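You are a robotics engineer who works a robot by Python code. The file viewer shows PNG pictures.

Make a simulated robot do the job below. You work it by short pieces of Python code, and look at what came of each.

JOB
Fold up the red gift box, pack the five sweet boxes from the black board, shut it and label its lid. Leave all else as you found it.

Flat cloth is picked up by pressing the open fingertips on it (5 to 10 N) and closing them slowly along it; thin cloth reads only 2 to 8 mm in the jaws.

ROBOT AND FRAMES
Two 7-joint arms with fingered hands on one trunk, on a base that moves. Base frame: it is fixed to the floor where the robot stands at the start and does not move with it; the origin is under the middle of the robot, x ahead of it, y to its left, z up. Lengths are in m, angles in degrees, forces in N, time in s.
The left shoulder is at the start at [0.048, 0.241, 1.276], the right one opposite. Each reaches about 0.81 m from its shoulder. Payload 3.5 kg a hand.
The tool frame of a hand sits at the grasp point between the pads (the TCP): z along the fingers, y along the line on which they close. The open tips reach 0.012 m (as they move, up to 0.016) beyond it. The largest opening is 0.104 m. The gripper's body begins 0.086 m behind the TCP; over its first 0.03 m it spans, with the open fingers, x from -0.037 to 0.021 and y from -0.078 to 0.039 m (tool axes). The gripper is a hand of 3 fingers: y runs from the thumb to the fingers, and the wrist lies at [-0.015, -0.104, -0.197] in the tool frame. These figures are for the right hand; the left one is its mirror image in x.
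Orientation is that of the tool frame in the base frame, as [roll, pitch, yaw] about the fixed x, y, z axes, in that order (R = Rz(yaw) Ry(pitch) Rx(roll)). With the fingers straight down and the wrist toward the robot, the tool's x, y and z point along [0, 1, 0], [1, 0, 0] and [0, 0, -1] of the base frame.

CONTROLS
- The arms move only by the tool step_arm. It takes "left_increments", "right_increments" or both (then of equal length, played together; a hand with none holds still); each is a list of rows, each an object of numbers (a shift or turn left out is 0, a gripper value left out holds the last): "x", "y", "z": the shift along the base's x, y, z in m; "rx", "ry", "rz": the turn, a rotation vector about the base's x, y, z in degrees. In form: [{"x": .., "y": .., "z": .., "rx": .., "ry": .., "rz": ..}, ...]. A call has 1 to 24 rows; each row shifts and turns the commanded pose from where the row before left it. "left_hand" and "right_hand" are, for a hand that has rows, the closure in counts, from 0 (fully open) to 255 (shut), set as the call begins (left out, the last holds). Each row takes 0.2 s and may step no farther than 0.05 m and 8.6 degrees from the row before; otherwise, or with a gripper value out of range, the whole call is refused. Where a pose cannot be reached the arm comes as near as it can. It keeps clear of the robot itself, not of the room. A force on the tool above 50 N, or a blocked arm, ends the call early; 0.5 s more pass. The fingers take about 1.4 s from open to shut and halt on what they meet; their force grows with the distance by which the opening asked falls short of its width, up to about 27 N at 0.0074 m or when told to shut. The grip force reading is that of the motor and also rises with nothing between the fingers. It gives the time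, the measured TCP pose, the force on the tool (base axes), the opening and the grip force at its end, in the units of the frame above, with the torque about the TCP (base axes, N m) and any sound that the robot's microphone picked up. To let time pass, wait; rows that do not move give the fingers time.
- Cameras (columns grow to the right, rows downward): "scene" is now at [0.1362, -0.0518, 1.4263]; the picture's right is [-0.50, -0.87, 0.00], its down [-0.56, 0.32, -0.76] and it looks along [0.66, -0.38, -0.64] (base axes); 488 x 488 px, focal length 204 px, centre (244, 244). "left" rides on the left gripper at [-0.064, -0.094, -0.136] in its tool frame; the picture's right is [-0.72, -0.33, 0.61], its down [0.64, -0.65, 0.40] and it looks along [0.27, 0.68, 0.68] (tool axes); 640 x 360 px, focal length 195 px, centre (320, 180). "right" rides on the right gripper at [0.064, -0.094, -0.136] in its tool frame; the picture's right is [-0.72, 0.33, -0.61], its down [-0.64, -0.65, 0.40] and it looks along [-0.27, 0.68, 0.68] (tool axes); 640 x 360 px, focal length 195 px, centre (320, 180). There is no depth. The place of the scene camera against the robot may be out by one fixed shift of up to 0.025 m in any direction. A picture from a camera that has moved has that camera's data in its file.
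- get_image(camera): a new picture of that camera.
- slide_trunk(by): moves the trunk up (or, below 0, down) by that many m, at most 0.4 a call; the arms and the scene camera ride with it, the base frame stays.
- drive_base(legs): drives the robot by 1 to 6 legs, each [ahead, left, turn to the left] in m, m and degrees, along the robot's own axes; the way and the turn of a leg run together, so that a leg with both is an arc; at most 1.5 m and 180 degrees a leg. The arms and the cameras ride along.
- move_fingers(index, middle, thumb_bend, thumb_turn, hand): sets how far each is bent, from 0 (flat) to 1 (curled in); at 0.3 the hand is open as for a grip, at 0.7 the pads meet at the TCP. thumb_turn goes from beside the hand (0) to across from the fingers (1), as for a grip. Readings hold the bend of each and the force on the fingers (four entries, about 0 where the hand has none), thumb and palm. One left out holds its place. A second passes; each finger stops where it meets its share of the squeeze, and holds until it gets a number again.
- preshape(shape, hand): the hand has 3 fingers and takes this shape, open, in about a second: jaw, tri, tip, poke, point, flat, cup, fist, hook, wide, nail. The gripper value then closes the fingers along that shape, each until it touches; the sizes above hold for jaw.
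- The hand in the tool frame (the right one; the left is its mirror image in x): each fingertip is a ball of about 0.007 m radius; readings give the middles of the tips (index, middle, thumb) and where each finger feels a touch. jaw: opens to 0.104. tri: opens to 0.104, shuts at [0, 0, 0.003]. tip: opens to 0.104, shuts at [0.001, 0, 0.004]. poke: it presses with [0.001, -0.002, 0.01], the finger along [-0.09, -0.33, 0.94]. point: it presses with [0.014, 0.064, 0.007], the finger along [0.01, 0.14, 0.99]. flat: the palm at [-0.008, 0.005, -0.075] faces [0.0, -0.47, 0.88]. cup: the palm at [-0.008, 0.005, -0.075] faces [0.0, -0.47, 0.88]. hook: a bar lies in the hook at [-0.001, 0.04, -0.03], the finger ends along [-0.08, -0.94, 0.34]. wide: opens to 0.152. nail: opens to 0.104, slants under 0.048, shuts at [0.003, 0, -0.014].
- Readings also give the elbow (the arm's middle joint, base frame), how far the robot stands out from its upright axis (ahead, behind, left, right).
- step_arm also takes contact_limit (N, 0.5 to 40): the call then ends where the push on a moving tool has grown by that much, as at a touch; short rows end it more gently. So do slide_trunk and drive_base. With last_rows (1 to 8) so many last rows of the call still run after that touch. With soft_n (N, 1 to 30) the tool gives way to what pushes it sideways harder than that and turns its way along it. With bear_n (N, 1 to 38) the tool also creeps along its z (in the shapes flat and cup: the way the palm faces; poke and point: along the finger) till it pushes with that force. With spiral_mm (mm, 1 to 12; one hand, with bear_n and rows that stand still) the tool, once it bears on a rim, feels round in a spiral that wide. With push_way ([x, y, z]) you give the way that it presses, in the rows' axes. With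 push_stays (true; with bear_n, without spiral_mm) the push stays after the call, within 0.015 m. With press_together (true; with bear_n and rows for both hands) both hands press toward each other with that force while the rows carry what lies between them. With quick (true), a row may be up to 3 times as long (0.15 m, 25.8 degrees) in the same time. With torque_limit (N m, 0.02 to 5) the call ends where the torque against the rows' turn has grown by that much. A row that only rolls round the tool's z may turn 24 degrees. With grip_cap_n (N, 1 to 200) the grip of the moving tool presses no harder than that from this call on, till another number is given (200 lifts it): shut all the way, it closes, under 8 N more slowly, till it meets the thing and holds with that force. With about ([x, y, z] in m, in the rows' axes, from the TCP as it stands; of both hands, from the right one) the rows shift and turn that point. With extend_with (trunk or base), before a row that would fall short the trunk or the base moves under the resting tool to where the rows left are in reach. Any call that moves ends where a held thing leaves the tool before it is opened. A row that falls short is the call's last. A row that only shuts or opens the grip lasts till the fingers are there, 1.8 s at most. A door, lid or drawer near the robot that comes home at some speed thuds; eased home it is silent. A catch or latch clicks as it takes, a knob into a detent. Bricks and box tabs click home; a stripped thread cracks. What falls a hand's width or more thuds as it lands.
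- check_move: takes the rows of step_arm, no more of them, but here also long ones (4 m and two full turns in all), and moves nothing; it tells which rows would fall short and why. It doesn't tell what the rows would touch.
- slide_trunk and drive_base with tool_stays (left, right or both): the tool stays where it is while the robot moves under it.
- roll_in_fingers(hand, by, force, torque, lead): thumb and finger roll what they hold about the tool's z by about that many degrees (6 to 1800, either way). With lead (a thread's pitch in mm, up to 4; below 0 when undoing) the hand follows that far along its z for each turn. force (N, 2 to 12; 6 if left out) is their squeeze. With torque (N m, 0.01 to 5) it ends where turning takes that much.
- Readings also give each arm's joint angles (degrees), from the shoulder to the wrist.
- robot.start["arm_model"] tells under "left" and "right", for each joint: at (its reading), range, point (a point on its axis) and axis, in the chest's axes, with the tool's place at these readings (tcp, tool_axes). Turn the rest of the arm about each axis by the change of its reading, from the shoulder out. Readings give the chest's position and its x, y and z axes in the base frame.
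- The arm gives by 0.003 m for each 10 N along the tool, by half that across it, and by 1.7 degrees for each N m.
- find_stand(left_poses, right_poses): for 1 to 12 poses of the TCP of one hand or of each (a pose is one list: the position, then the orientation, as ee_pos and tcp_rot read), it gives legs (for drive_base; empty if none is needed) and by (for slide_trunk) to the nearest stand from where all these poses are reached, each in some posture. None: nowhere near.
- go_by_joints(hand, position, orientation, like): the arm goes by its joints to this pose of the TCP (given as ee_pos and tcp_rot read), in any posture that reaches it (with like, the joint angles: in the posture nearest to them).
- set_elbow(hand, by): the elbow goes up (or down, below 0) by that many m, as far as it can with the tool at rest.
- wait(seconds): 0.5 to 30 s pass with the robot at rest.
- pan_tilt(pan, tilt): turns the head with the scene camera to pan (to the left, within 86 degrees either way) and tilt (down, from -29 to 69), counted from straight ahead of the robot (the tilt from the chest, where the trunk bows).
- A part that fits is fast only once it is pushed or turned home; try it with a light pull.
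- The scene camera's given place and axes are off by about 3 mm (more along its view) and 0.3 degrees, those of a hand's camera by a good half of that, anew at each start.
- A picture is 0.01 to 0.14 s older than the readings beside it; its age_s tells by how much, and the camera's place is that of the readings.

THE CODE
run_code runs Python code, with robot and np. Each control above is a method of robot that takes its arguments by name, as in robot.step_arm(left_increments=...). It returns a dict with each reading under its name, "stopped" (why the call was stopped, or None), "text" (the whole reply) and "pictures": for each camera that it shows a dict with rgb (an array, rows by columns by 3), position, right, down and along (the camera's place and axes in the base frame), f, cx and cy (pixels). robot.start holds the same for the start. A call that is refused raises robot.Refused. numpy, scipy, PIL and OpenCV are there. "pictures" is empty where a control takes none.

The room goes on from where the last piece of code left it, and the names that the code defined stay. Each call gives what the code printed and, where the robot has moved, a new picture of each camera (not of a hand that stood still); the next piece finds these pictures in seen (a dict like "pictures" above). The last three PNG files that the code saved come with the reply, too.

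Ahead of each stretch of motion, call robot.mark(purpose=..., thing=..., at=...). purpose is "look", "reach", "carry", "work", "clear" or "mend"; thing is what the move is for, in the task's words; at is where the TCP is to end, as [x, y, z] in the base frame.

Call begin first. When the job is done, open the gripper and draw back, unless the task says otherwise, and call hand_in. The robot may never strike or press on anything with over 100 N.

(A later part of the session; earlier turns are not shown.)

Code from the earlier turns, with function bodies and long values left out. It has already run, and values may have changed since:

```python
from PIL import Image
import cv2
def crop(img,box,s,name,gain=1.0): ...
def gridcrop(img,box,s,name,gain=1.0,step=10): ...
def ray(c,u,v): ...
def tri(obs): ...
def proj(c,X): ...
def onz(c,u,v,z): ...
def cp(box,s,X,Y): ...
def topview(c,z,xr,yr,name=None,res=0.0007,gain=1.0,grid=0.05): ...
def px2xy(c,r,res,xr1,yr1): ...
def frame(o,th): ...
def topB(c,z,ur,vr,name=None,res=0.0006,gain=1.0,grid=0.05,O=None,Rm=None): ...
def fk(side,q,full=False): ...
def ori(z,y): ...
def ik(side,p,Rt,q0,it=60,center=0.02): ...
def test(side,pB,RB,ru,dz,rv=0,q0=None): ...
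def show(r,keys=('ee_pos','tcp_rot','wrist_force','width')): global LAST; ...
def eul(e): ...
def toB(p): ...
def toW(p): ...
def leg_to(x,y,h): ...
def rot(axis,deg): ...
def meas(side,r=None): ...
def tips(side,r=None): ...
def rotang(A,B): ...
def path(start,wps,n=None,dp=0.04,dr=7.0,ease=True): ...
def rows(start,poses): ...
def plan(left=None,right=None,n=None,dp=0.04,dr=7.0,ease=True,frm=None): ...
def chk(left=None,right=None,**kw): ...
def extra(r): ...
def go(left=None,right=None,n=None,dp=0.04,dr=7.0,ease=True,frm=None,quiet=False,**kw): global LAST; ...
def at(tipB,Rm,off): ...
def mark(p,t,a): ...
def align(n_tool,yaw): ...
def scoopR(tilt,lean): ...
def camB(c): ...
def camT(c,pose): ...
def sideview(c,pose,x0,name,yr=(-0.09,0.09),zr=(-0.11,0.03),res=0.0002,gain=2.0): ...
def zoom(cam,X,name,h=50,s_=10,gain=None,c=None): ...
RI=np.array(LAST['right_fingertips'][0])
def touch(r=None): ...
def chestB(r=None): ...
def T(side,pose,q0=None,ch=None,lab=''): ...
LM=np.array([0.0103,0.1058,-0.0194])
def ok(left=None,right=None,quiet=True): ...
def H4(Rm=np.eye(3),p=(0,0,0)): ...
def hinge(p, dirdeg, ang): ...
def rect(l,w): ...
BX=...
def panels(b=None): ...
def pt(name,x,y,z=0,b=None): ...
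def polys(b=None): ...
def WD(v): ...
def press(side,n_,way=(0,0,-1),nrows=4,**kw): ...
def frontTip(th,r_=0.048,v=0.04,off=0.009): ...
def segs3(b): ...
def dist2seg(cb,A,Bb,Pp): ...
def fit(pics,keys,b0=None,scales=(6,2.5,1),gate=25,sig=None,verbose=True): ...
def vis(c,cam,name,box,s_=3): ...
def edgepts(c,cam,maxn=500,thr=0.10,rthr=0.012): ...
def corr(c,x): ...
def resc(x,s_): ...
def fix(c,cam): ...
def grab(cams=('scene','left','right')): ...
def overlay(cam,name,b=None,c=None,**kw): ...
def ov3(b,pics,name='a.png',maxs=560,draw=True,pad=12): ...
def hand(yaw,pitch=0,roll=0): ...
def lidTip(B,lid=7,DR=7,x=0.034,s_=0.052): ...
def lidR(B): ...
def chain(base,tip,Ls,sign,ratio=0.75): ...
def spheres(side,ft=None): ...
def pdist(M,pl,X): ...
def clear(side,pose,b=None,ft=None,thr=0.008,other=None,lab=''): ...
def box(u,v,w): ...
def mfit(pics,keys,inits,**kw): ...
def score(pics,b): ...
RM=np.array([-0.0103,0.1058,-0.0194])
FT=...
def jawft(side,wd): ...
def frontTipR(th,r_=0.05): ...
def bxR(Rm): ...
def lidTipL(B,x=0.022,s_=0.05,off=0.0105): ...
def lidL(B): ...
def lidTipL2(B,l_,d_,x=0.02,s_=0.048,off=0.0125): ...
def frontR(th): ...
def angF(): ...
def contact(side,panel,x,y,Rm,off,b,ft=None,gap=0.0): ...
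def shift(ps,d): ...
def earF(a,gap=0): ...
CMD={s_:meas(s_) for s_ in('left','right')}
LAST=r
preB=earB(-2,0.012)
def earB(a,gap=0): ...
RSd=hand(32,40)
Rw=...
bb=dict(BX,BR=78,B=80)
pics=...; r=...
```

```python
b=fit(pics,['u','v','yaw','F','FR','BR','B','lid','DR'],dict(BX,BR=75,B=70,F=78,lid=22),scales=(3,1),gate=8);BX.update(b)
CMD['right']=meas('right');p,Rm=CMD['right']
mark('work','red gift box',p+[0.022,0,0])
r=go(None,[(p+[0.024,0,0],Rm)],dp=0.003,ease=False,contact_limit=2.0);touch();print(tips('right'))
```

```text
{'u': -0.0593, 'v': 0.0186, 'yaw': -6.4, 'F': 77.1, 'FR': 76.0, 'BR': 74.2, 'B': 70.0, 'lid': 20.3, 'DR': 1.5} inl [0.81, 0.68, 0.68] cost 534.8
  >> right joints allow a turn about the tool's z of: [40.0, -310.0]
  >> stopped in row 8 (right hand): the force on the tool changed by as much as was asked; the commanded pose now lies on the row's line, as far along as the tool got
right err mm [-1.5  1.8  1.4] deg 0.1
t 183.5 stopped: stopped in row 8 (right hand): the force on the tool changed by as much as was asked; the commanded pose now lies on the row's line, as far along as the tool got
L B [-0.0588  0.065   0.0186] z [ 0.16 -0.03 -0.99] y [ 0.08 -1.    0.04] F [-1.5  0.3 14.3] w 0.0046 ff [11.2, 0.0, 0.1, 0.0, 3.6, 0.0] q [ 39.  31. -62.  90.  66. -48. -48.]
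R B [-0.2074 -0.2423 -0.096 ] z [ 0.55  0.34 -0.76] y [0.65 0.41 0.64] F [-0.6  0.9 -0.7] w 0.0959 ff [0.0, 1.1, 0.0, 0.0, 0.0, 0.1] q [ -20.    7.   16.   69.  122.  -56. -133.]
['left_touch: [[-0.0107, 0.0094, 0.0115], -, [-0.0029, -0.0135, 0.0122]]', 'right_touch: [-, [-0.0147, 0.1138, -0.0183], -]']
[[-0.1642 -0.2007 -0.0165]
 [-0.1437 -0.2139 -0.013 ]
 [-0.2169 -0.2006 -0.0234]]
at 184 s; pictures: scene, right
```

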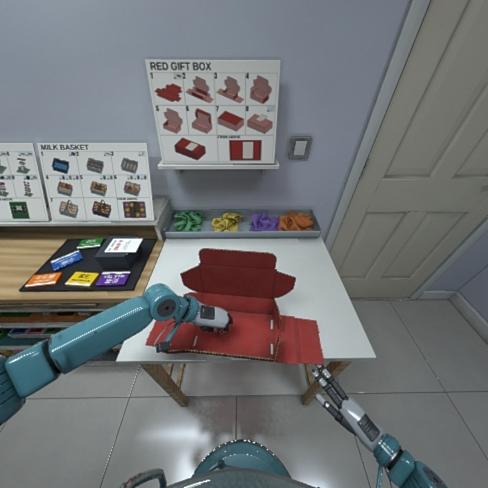

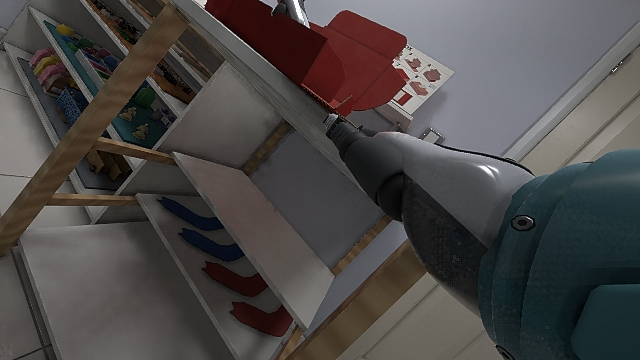

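```python
p,Rm=CMD['right']
Rw=[(p+[-0.0003,0,0.016],Rm),(p+[0.004,0,0.026],Rm),(p+[0.024,0.001,0.04],Rm)]
mark('work','red gift box',Rw[-1][0])
r=go(None,Rw,dp=0.006,ease=False);touch();print(tips('right'))
pics=grab();b=fit(pics,['u','v','yaw','OR','SR','F','B'],dict(BX,OR=14,SR=3),scales=(6,3,1),gate=15);ov3(b,pics)
```

```text
>> right joints allow a turn about the tool's z of: [80.0, -300.0]
right err mm [-1.1 -1.8  0.7] deg 0.1
t 185.8 stopped: None
L B [-0.0597  0.0662  0.0186] z [ 0.16 -0.02 -0.99] y [ 0.08 -1.    0.03] F [-1.2  0.8 17.2] w 0.0052 ff [5.2, 0.0, 0.1, 0.1, 11.1, 0.1] q [ 39.  31. -63.  90.  65. -48. -48.]
R B [-0.1845 -0.2431 -0.0553] z [ 0.55  0.34 -0.77] y [0.65 0.41 0.64] F [ 0.2  0.3 -0.9] w 0.0959 ff [0.8, 0.2, 0.0, 0.0, 0.0, 0.0] q [ -24.   13.    8.   82.  126.  -45. -126.]
['left_touch: [[-0.0102, 0.0113, 0.0124], -, [-0.0029, -0.0125, 0.0114]]', 'right_touch: [[0.0165, 0.0994, -0.0307], -, -]']
[[-0.1405 -0.2027  0.0245]
 [-0.1206 -0.2162  0.028 ]
 [-0.1938 -0.2013  0.0173]]
{'u': -0.061, 'v': 0.0185, 'yaw': -6.3, 'OR': 10.6, 'SR': 10.4, 'F': 77.0, 'B': 70.0} inl [0.81, 0.57, 0.66] cost 665.8
at 186 s; pictures: scene, right, a.png
```

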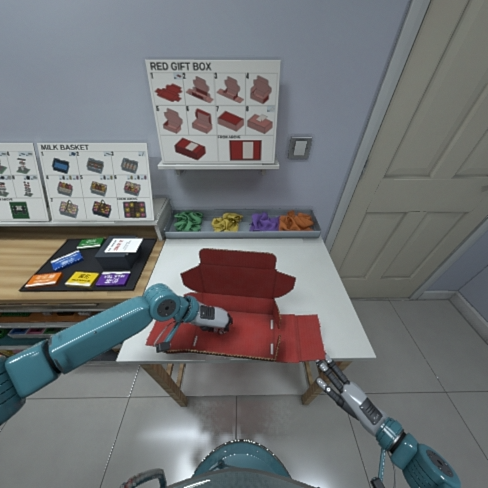

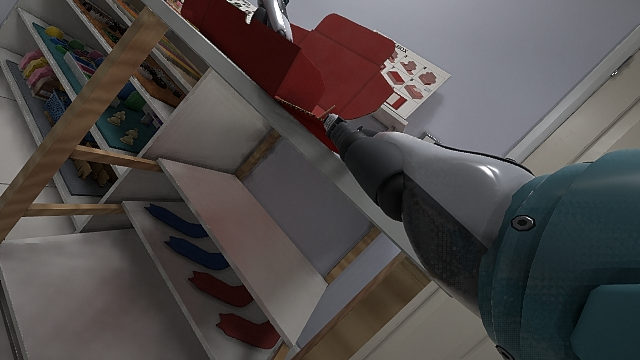

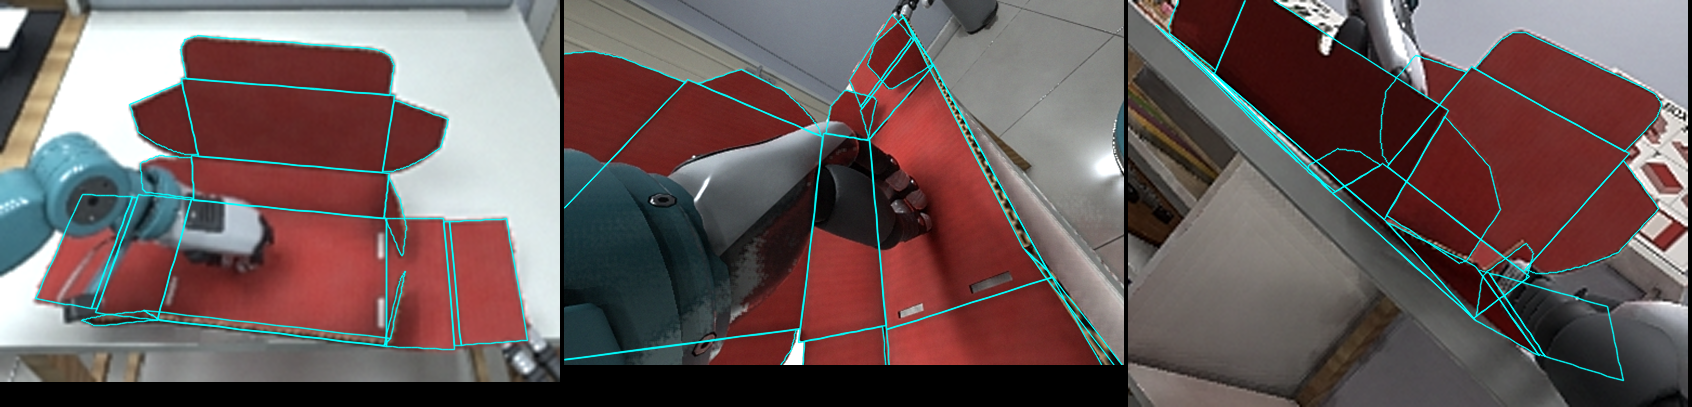

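```python
BX.update(u=-0.0605,v=0.0185,yaw=-6.3)
def sideR(al,psi,gap=0,x=0.042):
    be=al+psi
    Rm=hand(np.interp(be,[20,45,90,135],[34,48,62,70]),np.interp(be,[20,45,90,135,180,215],[40,38,26,6,-15,-30]))
    bb=dict(BX,OR=al,SR=psi/2,IR=psi/2)
    return contact('right','IR',x,np.interp(be,[20,60,110],[-0.032,-0.015,0.008]),Rm,RM,bb,FT['flatR'],gap),bb
q=None;Rw=[]
for al,psi in((22,14),(38,16),(55,18),(72,20),(89,22),(91,42),(91,62),(91,82),(91,102),(90,120)):
    ps,bb=sideR(al,psi);Rw.append(ps)
    clear('right',ps,bb,thr=0.006,other=(meas('left'),),lab=f'{al},{psi} {(ps[0]+ps[1]@RM).round(3)}')
print(ok(None,Rw))
mark('work','red gift box',Rw[-1][0])
r=go(None,Rw[:5],dp=0.016,dr=5);touch();print(tips('right'))
pics=grab();b=fit(pics,['u','v','yaw','OR','SR','IR','F','B','FR','BR'],dict(BX,OR=86,SR=12,IR=10,FR=86,BR=86),scales=(6,3,1),gate=15);ov3(b,pics)
```

```text
22,14 [-0.111 -0.206  0.045] [(0, 'IR', 'index2'), (2, 'IR', 'index1'), (4, 'IR', 'indextip'), (5, 'IR', 'middletip')]
38,16 [-0.101 -0.187  0.077] [(0, 'IR', 'indextip'), (1, 'IR', 'index2'), (1, 'IR', 'middletip'), (4, 'IR', 'middle2'), (5, 'IR', 'index1')]
55,18 [-0.089 -0.161  0.101] [(0, 'IR', 'indextip'), (1, 'IR', 'middletip'), (3, 'IR', 'index2'), (5, 'IR', 'middle2')]
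72,20 [-0.077 -0.129  0.116] [(1, 'IR', 'middletip'), (2, 'IR', 'indextip')]
89,22 [-0.065 -0.095  0.119] [(1, 'IR', 'middletip'), (4, 'IR', 'indextip')]
91,42 [-0.063 -0.076  0.114] [(1, 'IR', 'middletip'), (6, 'IR', 'indextip')]
91,62 [-0.061 -0.063  0.103] [(1, 'IR', 'middletip')]
91,82 [-0.061 -0.055  0.09 ] [(1, 'IR', 'middletip')]
91,102 [-0.06  -0.052  0.074] [(1, 'IR', 'middletip')]
90,120 [-0.06  -0.054  0.061] [(1, 'IR', 'middletip'), (6, 'IR', 'middle2')]
True
  >> right joints allow a turn about the tool's z of: [90.0, -230.0]
right err mm [-1.2 -1.  -2.3] deg 0.3
t 189.0 stopped: None
L B [-0.0596  0.0647  0.0184] z [ 0.16 -0.03 -0.99] y [ 0.07 -1.    0.04] F [-0.8 -0.5 15.7] w 0.005 ff [10.9, 0.0, 0.0, 0.1, 5.2, 0.1] q [ 39.  31. -62.  90.  66. -48. -48.]
R B [-0.1149 -0.1789  0.0681] z [ 0.12  0.27 -0.96] y [0.39 0.87 0.29] F [-0.3 -0.6 -1. ] w 0.0959 ff [0.1, 1.0, 0.0, 0.0, 0.0, 0.1] q [  7.  49. -28. 109.  84. -44. -52.]
['left_touch: [[-0.0104, 0.0102, 0.0115], -, [-0.0036, -0.0139, 0.0118]]', 'right_touch: [-, [-0.0069, 0.1138, -0.0179], -]']
[[-0.0899 -0.0967  0.1186]
 [-0.0659 -0.096   0.117 ]
 [-0.1346 -0.1245  0.1294]]
{'u': -0.0611, 'v': 0.0172, 'yaw': -6.3, 'OR': 87.7, 'SR': 36.4, 'IR': -14.9, 'F': 77.5, 'B': 69.8, 'FR': 93.8, 'BR': 93.8} inl [0.84, 0.56, 0.54] cost 773.6
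at 189 s; pictures: scene, right, a.png
```

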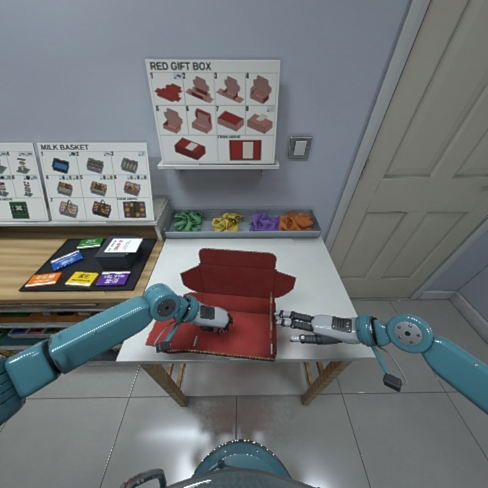

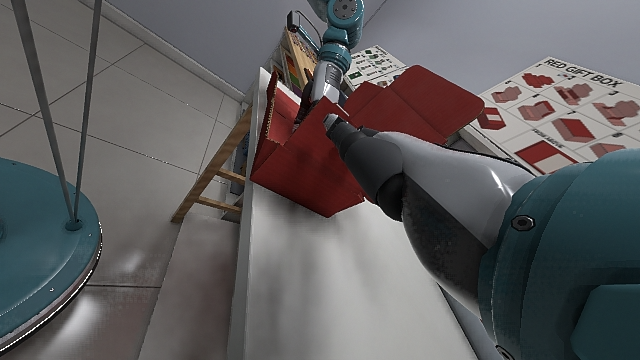

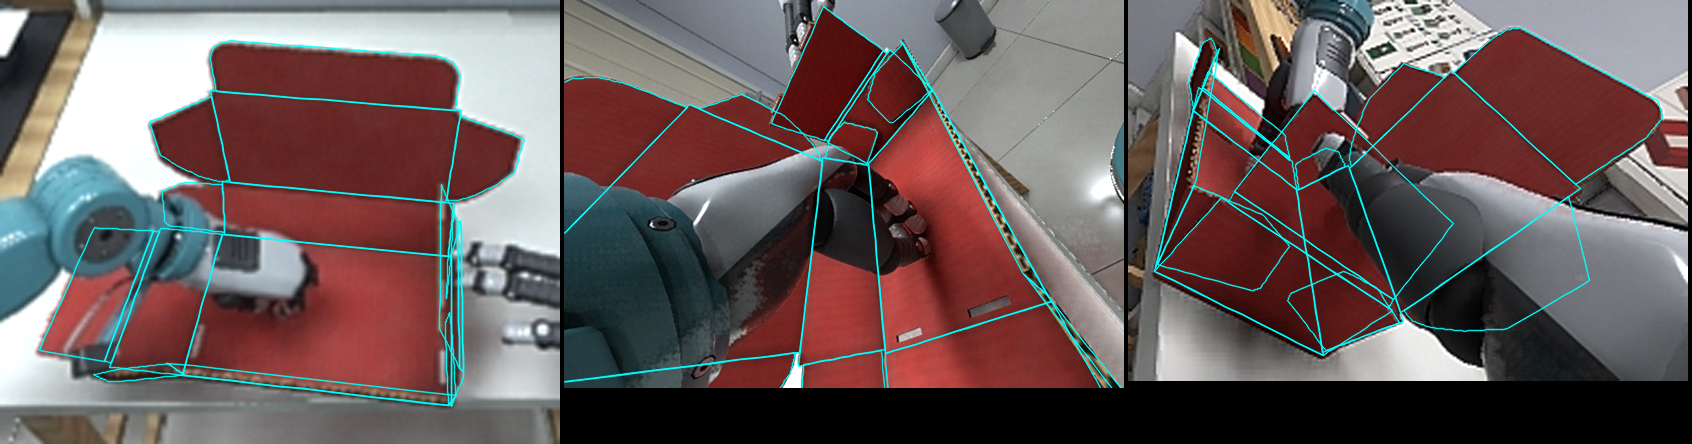

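```python
BX.update(u=-0.061,v=0.0175,yaw=-6.3,F=77.5,B=70,FR=92,BR=92)
r=go(None,Rw[5:9],dp=0.01,dr=5);touch();print(tips('right'))
pics=grab();b=fit(pics,['u','v','yaw','OR','SR','IR','F','B','FR','BR'],dict(BX,OR=90,SR=45,IR=52),scales=(5,2,1),gate=12);ov3(b,pics)
zoom('left',box(0,-0.11,0.05),'b.png',h=75,s_=6,gain=3.2,c=pics['left'])
```

```text
>> right joints allow a turn about the tool's z of: [110.0, -170.0]
right err mm [ 0.6 -0.5  2.1] deg 1.1
t 191.4 stopped: None
L B [-0.0596  0.0648  0.0184] z [ 0.16 -0.03 -0.99] y [ 0.07 -1.    0.04] F [ 0.   0.3 15.8] w 0.005 ff [11.1, 0.0, 0.1, 0.0, 4.7, 0.0] q [ 39.  31. -62.  89.  66. -48. -48.]
R B [-0.1055 -0.148   0.0954] z [-0.11 -0.32 -0.94] y [ 0.33  0.88 -0.34] F [-0.3 -0.5  6.2] w 0.0959 ff [0.0, 6.0, 0.0, 0.0, 0.0, 0.1] q [ 38.  34. -49. 110.  52. -87. -16.]
['left_touch: [[-0.0096, 0.0104, 0.0127], -, [-0.0034, -0.0136, 0.0126]]', 'right_touch: [-, [-0.0096, 0.1068, -0.0146], -]']
[[-0.0824 -0.0515  0.0868]
 [-0.0588 -0.0519  0.0778]
 [-0.1191 -0.0684  0.1197]]
{'u': -0.0627, 'v': 0.0172, 'yaw': -6.2, 'OR': 94.1, 'SR': 49.3, 'IR': 37.6, 'F': 78.5, 'B': 71.2, 'FR': 89.3, 'BR': 99.3} inl [0.8, 0.58, 0.37] cost 799.3
at 192 s; pictures: scene, right, a.png, b.png
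```

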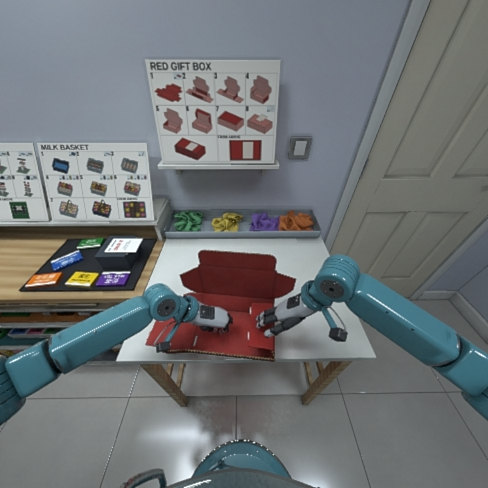

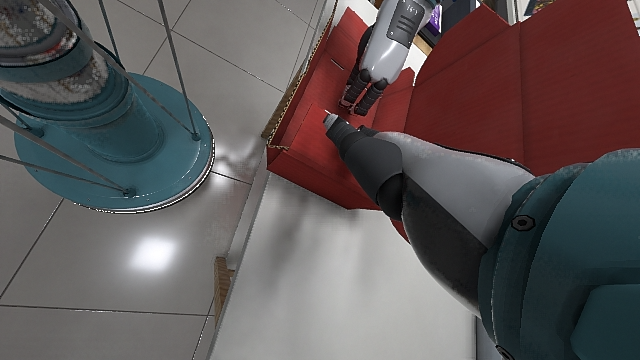

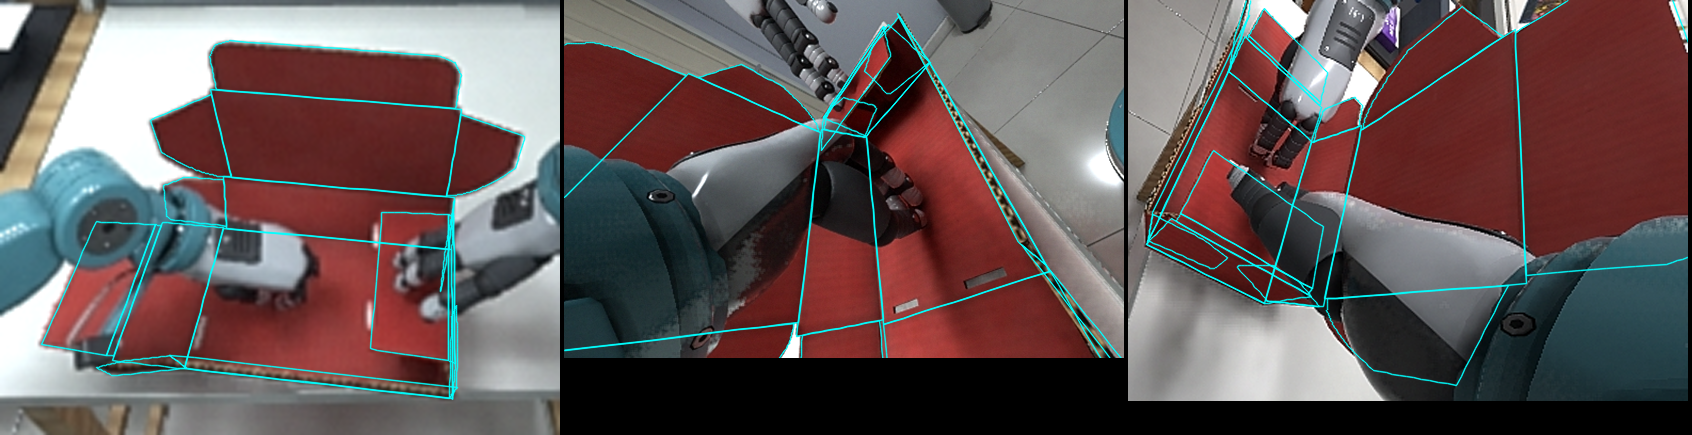

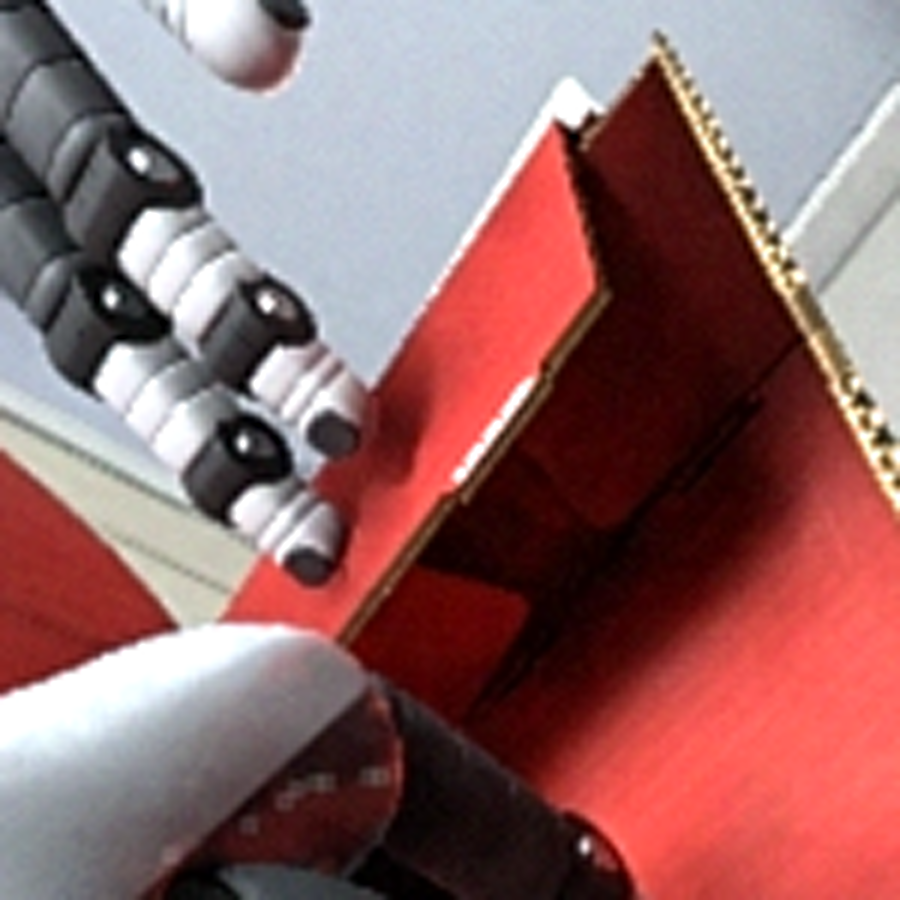

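```python
BX.update(u=-0.062,v=0.0173,yaw=-6.3,F=78,B=70.5,lid=20.5,DR=2)
CMD['right']=meas('right')
Rw=[sideR(a,p_,0.002)[0] for a,p_ in((91,70),(85,52),(70,48),(55,46),(44,44))]
mark('clear','red gift box',Rw[-1][0])
r=go(None,Rw,dp=0.02,dr=6);touch();print(tips('right'))
pics=grab();b=mfit(pics,['u','v','yaw','OR','SR','IR','F','B','FR','BR'],[dict(OR=52,SR=25,IR=25,FR=80,BR=80),dict(OR=62,SR=28,IR=28,FR=82,BR=82)],scales=(8,4,2,1),gate=20);ov3(b,pics)
```

```text
>> right joints allow a turn about the tool's z of: [30.0, -230.0]
right err mm [-2.7 -0.1 -2.2] deg 1.0
t 194.2 stopped: None
L B [-0.0599  0.0645  0.0183] z [ 0.17 -0.03 -0.99] y [ 0.07 -1.    0.04] F [-1.9 -1.5 14.8] w 0.0054 ff [12.3, 0.0, 0.1, 0.1, 2.9, 0.0] q [ 39.  31. -62.  90.  65. -48. -48.]
R B [-0.137  -0.2347  0.0306] z [ 0.21  0.38 -0.9 ] y [0.43 0.79 0.43] F [-0.2 -0.2 -0.1] w 0.0959 ff [0.0, 0.0, 0.0, 0.0, 0.0, 0.1] q [ -8.  48. -16.  98. 111. -42. -86.]
['left_touch: [[-0.0087, 0.0098, 0.0118], -, [-0.003, -0.0142, 0.0123]]']
[[-0.112  -0.1625  0.0945]
 [-0.0861 -0.1625  0.0937]
 [-0.1576 -0.1875  0.0974]]
{'u': -0.0617, 'v': 0.0167, 'yaw': -6.2, 'OR': 48.0, 'SR': 39.2, 'IR': 7.7, 'F': 77.4, 'B': 71.1, 'FR': 69.9, 'BR': 79.9} [1716, 3718, 1382]
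{'u': -0.0617, 'v': 0.0167, 'yaw': -6.2, 'OR': 48.1, 'SR': 38.6, 'IR': 8.4, 'F': 77.4, 'B': 71.1, 'FR': 70.4, 'BR': 79.9} [1719, 3723, 1371]
at 194 s; pictures: scene, right, a.png
```

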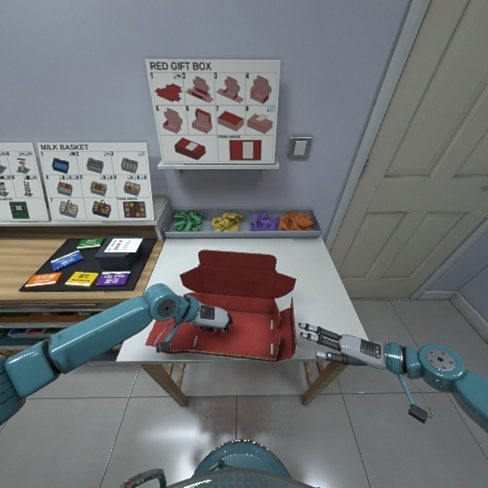

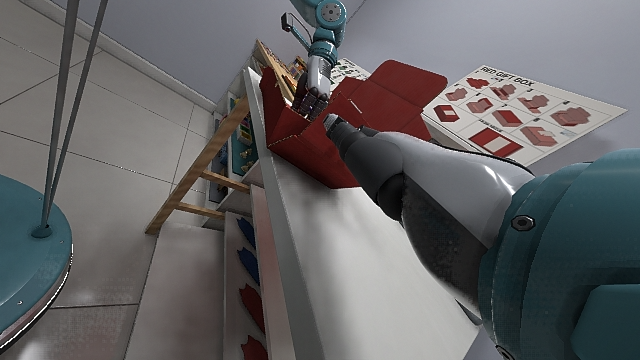

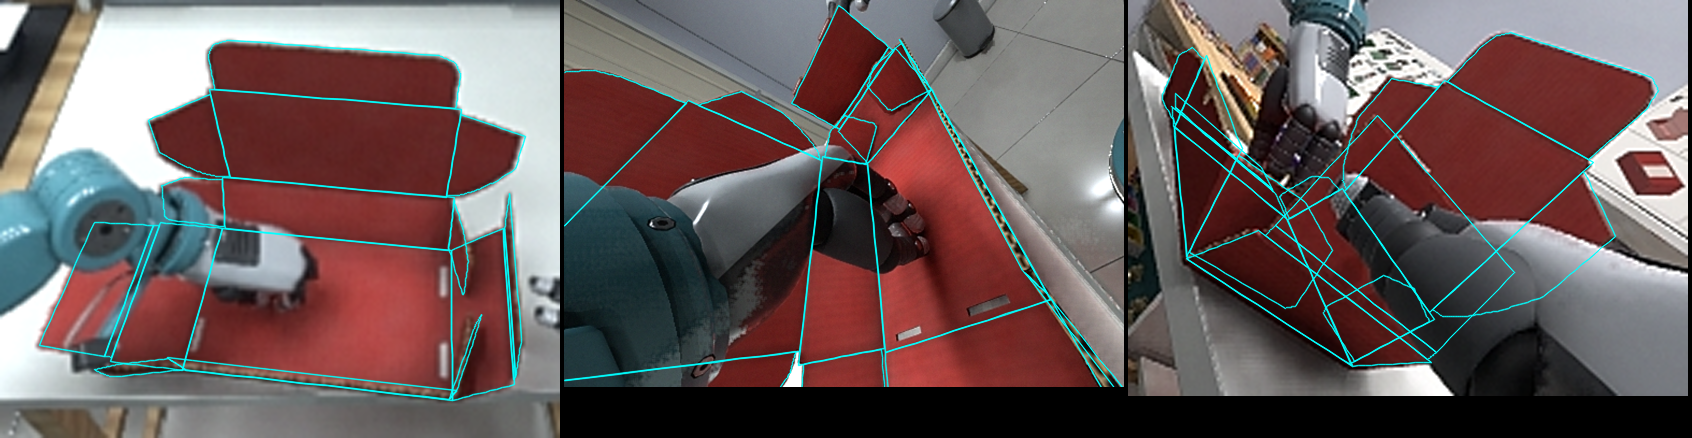

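```python
BX.update(b)
RN=hand(82,20)
def nudB(B,gap=0,x=0.04): return contact('right','DR',x,0.088,RN,RM,dict(BX,B=B,lid=21,DR=3),FT['flatR'],gap)
pre=nudB(71,0.012)
R1_=[at(box(0.03,-0.205,0.13),hand(72,22),RM),shift(pre,[-0.004,-0.045,0]),pre,nudB(80),nudB(92)]
for ps in path(CMD['right'],R1_[:3],dp=0.025,dr=12): clear('right',ps,thr=0.008)
clear('right',R1_[-1],dict(BX,B=92,lid=21),thr=0.008,other=(meas('left'),));clear('left',meas('left'),dict(BX,B=92,lid=21),thr=0.001)
mark('work','red gift box',R1_[-1][0])
if ok(None,R1_):
    r=go(None,R1_,dp=0.02,dr=6);touch()
    pics=grab();b=fit(pics,['u','v','OR','SR','B','lid','BR'],dict(BX,B=90,BR=88),scales=(6,3,1),gate=15);ov3(b,pics)
```

```text
[]
 []
 []
 []
 []
 []
 []
 []
 []
 []
 []
 [(0, 'DR', 'indextip'), (2, 'DR', 'index2')]
 [(1, 'DL', 'flange')]
  >> right joints allow a turn about the tool's z of: [160.0, -120.0]
right err mm [-1.5  0.4 -0.8] deg 1.2
t 198.2 stopped: None
L B [-0.0599  0.065   0.0185] z [ 0.16 -0.02 -0.99] y [ 0.08 -1.    0.04] F [-1.   1.9 18.4] w 0.004 ff [6.2, 0.0, 0.1, 0.0, 11.1, 0.1] q [ 39.  31. -62.  90.  65. -48. -48.]
R B [-0.0441 -0.2283  0.1059] z [ 0.04  0.32 -0.95] y [0.13 0.94 0.32] F [ 1.1 -0.7  1. ] w 0.0 ff [0.9, 0.0, 0.1, 0.0, 0.1, 0.1] q [ 30.  44. -30.  82. 104. -70. -78.]
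['left_touch: [[-0.0094, 0.01, 0.0123], -, [-0.0028, -0.0132, 0.0122]]', 'right_touch: [[0.0168, 0.0962, -0.0224], -, -]']
{'u': -0.0597, 'v': 0.0178, 'OR': 42.1, 'SR': 41.6, 'B': 88.9, 'lid': 25.6, 'BR': 87.1} inl [0.7, 0.31, 0.58] cost 903.4
at 198 s; pictures: scene, right, a.png
```

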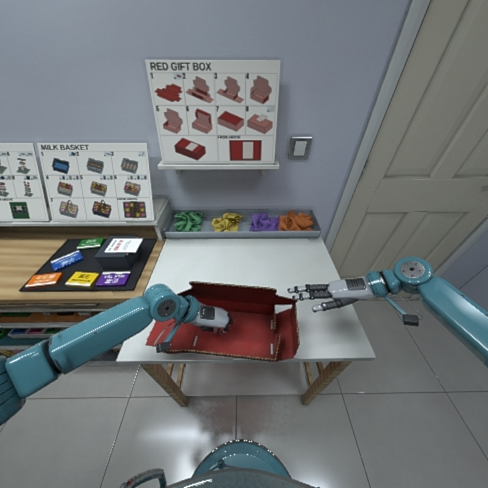

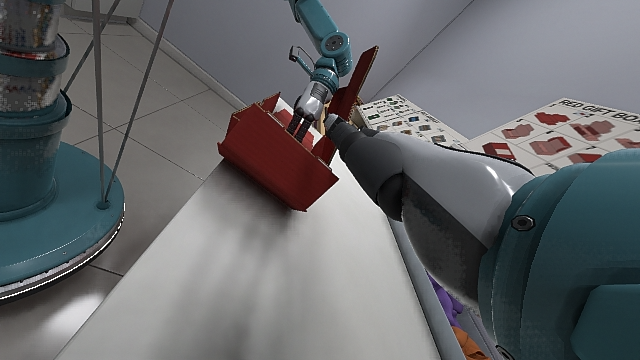

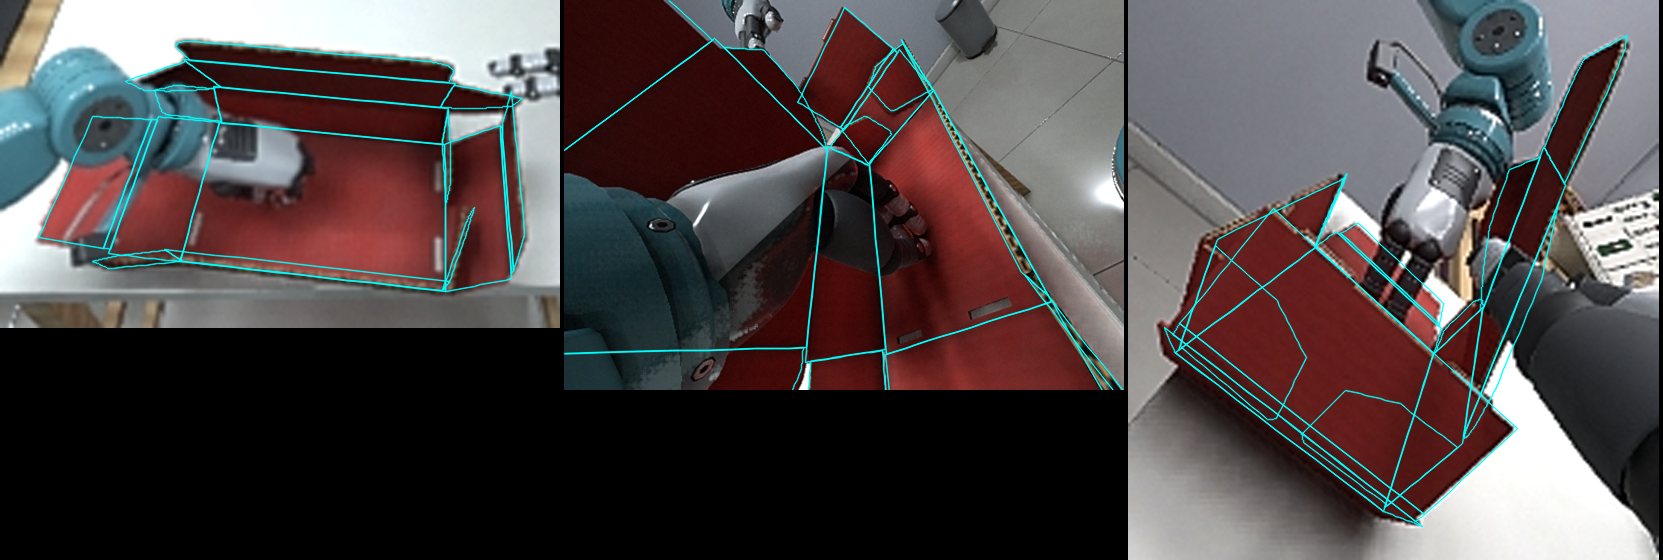

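```python
RF=hand(56,12)
def nudF(th,gap=0): return contact('right','F',0.05,0.07,RF,RM,dict(BX,F=th),FT['flatR'],gap)
preF=nudF(77,0.012)
R2_=[nudB(78,0.004),shift(nudB(76,0.006),[-0.004,-0.05,0]),at(box(0.0,-0.21,0.125),hand(72,18),RM),at(box(-0.105,-0.19,0.085),hand(60,12),RM),shift(preF,[-0.012,-0.04,0.008]),preF,nudF(86),nudF(96)]
bb=dict(BX,B=80,OR=46)
for ps in path(R2_[1],R2_[2:6],dp=0.025,dr=12): clear('right',ps,bb,thr=0.008)
mark('work','red gift box',R2_[-1][0])
if ok(None,R2_):
    r=go(None,R2_,dp=0.024,dr=6);touch()
    pics=grab();b=fit(pics,['u','v','OR','SR','B','lid','BR','F','FR'],dict(BX,B=80,BR=82,F=90,FR=84,OR=45),scales=(6,3,1),gate=15);ov3(b,pics)
```

```text
[]
 []
 []
 []
 []
 []
 []
 []
 []
 []
 []
 []
 []
 []
 []
 []
 []
  >> right joints allow a turn about the tool's z of: [50.0, -260.0]
right err mm [-2.5 -0.2 -2.4] deg 1.1
t 203.3 stopped: None
L B [-0.0599  0.0646  0.0185] z [ 0.16 -0.03 -0.99] y [ 0.07 -1.    0.04] F [-1.5 -0.6 14.9] w 0.0042 ff [11.5, 0.0, 0.0, 0.1, 4.0, 0.0] q [ 39.  31. -62.  90.  66. -48. -48.]
R B [-0.2096 -0.1218  0.0111] z [ 0.1   0.16 -0.98] y [0.54 0.82 0.19] F [-1.3 -0.5  0.5] w 0.0958 ff [0.0, 1.2, 0.1, 0.0, 0.0, 0.0] q [-14.  36. -27. 120.  43. -41. -29.]
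['left_touch: [[-0.0098, 0.0094, 0.0116], -, [-0.0029, -0.0138, 0.0126]]', 'right_touch: [-, [-0.0146, 0.1131, -0.0171], -]']
{'u': -0.061, 'v': 0.0163, 'OR': 42.2, 'SR': 41.3, 'B': 79.4, 'lid': 25.3, 'BR': 81.4, 'F': 89.5, 'FR': 84.8} inl [0.63, 0.33, 0.45] cost 1091.1
at 203 s; pictures: scene, right, a.png
```

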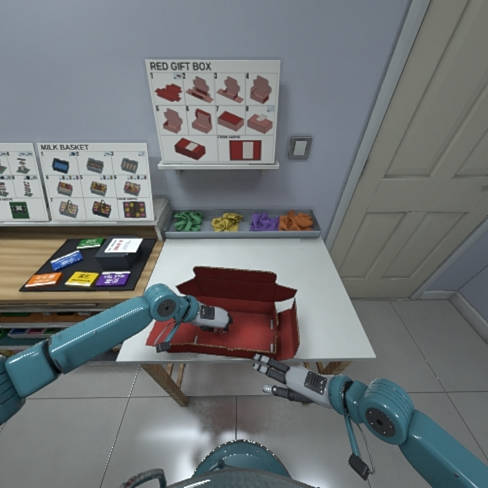

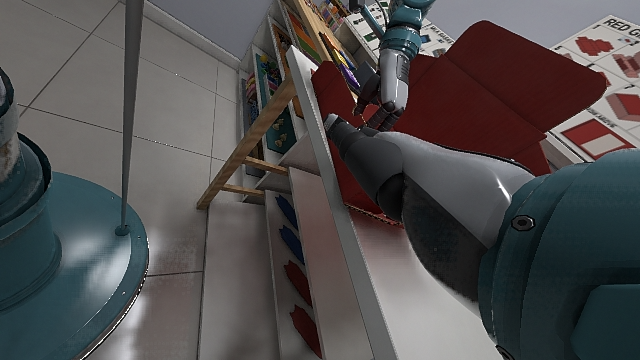

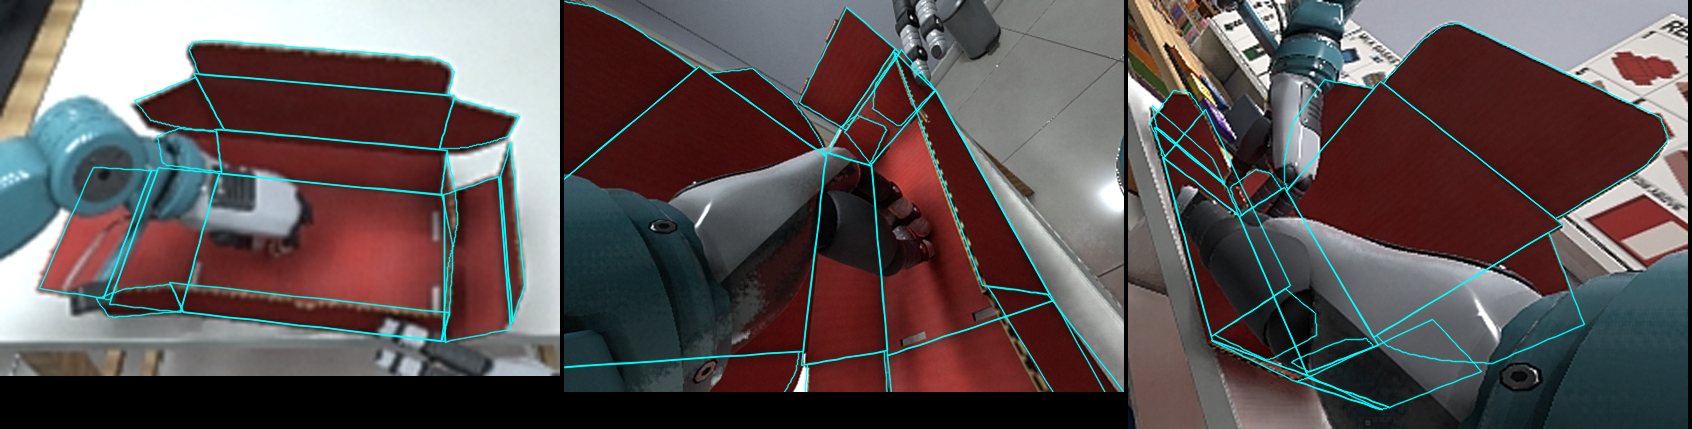

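```python
BX.update(b);BX.update(u=-0.0612,v=0.017,F=84,FR=82,SR=27,IR=22,OR=43)
def rollpose(side,al,psi,pitch=None,wd=None,xf=0.045,xt=0.04,ub=0.0,gap=0.0,b0=None):
    k='R' if side=='right' else 'L';sg=1 if side=='right' else -1
    bb=dict(BX if b0 is None else b0);bb.update({'O'+k:al,'S'+k:min(psi/2,90),'I'+k:psi-min(psi/2,90)})
    f=pt('I'+k,xf,sg*ub,-0.0092-gap,bb);t=pt('O'+k,xt,sg*ub,-0.0098,bb)
    d=(f-t)@rot([0,0,1],bb['yaw'])
    if pitch is None: pitch=np.degrees(np.arctan2(d[2],sg*d[1]));wd=np.linalg.norm(d)-0.015
    Rm=hand(bb['yaw']+sg*90,pitch);ft=jawft(side,wd);off=np.mean(ft[:2],0)
    return at(f,Rm,off),bb,wd,pitch
def gval(wd): return int(np.clip(round(255*(1-wd/0.104)),0,255))
q=LAST['right_joint angles']
for al,psi,pi_,wd,xt in((43,49,45,0.057,0),(65,58,44,0.057,0),(88,68,42,0.057,0),(90,90,None,None,0.04),(90,115,None,None,0.036),(90,140,None,None,0.032),(90,160,None,None,0.027),(90,178,None,None,0.024)):
    ps,bb,wd,pi_=rollpose('right',al,psi,pi_,wd,xt=xt)
    clear('right',ps,bb,ft=jawft('right',wd),thr=0.006,other=(meas('left'),),lab=f'{al},{psi} g{gval(wd)} p{pi_:.0f} {ps[0].round(3)}');q=T('right',ps,q0=q)
```

```text
43,49 g115 p45 [-0.086 -0.191  0.082] [(0, 'IR', 'indextip'), (0, 'IR', 'middletip'), (3, 'IR', 'middle2'), (4, 'IR', 'index2')]
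 [  16.   30.  -12.   70.  116.  -83. -101.] e 0.0 0.0 margin 32 elbow [-0.36 -0.39  0.23] wrist [-0.11 -0.4   0.15]
65,58 g115 p44 [-0.081 -0.143  0.095] [(0, 'IR', 'indextip'), (0, 'IR', 'middletip'), (5, 'IR', 'middle2')]
 [ 15.  26. -12.  78. 109. -78. -93.] e 0.0 0.0 margin 37 elbow [-0.36 -0.37  0.21] wrist [-0.1  -0.35  0.16]
88,68 g115 p42 [-0.076 -0.095  0.085] [(0, 'IR', 'indextip'), (0, 'IR', 'middletip'), (3, 'FR', 'thumbtip'), (4, 'OR', 'thumbtip')]
 [ 17.  21. -16.  79. 103. -73. -91.] e 0.0 0.0 margin 42 elbow [-0.36 -0.34  0.21] wrist [-0.1  -0.3   0.16]
90,90 g116 p34 [-0.075 -0.086  0.072] [(-1, 'FR', 'thumbtip'), (0, 'IR', 'indextip'), (0, 'IR', 'middletip'), (1, 'FR', 'thumb2'), (1, 'OR', 'thumbtip'), (4, 'OR', 'thumb2'), (5, 'IR', 'index2')]
 [ 18.  23. -21.  83.  97. -68. -84.] e 0.0 0.0 margin 46 elbow [-0.35 -0.35  0.21] wrist [-0.1  -0.28  0.18]
90,115 g134 p21 [-0.075 -0.084  0.06 ] [(-2, 'FR', 'thumbtip'), (-1, 'FR', 'thumb2'), (0, 'IR', 'indextip'), (0, 'IR', 'middletip'), (0, 'OR', 'thumbtip'), (2, 'OR', 'thumb2'), (5, 'BR', 'thumbtip')]
 [ 23.  27. -31.  88.  85. -63. -70.] e 0.0 0.0 margin 50 elbow [-0.33 -0.36  0.22] wrist [-0.09 -0.25  0.21]
90,140 g163 p9 [-0.075 -0.086  0.048] [(-2, 'FR', 'thumb2'), (-2, 'FR', 'thumbtip'), (0, 'IR', 'indextip'), (0, 'IR', 'middletip'), (0, 'OR', 'thumbtip'), (1, 'OR', 'thumb2'), (4, 'BR', 'thumbtip')]
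 [ 30.  30. -42.  91.  75. -62. -56.] e 0.0 0.0 margin 53 elbow [-0.31 -0.37  0.24] wrist [-0.09 -0.22  0.23]
90,160 g193 p2 [-0.075 -0.091  0.039] [(-3, 'FR', 'thumbtip'), (-2, 'FR', 'thumb2'), (0, 'IR', 'indextip'), (0, 'IR', 'middletip'), (0, 'OR', 'thumbtip'), (1, 'OR', 'thumb2'), (2, 'FR', 'thumb1')]
 [ 34.  30. -49.  91.  70. -63. -49.] e 0.0 0.0 margin 52 elbow [-0.29 -0.37  0.25] wrist [-0.09 -0.2   0.23]
90,178 g225 p-4 [-0.076 -0.096  0.032] [(-3, 'FR', 'thumb2'), (-3, 'FR', 'thumbtip'), (0, 'FR', 'thumb1'), (0, 'IR', 'indextip'), (0, 'IR', 'middletip'), (0, 'OR', 'thumb2'), (0, 'OR', 'thumbtip')]
 [ 39.  31. -56.  91.  66. -64. -43.] e 0.0 0.0 margin 51 elbow [-0.28 -0.37  0.26] wrist [-0.09 -0.18  0.24]
at 203 s; pictures: none, as the robot has not moved
```

```python
import inspect
print(FT,RM,LM,RI,WD, CMD)
pics=grab();ov3(BX,pics,'a.png');ov3(BX,pics,'b.png',draw=False)
Image.fromarray(cv2.resize(pics['scene']['rgb'],None,fx=2,fy=2,interpolation=cv2.INTER_CUBIC)).save('c.png')
```

```text
{'flatR': [[0.0116, 0.0955, -0.022], [-0.0103, 0.1058, -0.0194], [0.04, 0.057, -0.0464]], 'shutR': [[0.006, 0.007, 0.004], [-0.011, 0.007, 0.004], [0, -0.008, 0.003]], 'flatL': [[-0.0116, 0.0955, -0.022], [0.0103, 0.1058, -0.0194], [-0.04, 0.057, -0.0464]], 'shutL': [[-0.006, 0.007, 0.004], [0.011, 0.007, 0.004], [-0.0, -0.008, 0.003]], 'padL': [[-0.0067, 0.0434, 0.0036], [0.0101, 0.0419, 0.0043], [-0.04, 0.057, -0.0464]]} [-0.0103  0.1058 -0.0194] [ 0.0103  0.1058 -0.0194] [-0.0005  0.038  -0.0037] <function WD at 0x7fdeec0f5760> {'left': (array([-0.0598,  0.0646,  0.0181]), array([[ 0.9828,  0.0782,  0.1676],
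       [ 0.0834, -0.9962, -0.0243],
       [ 0.165 ,  0.0379, -0.9856]])), 'right': (array([-0.2072, -0.1216,  0.0135]), array([[-0.829 ,  0.547 ,  0.1163],
       [ 0.5592,  0.8109,  0.1724],
       [ 0.    ,  0.2079, -0.9781]]))}
at 203 s; pictures: a.png, b.png, c.png
```

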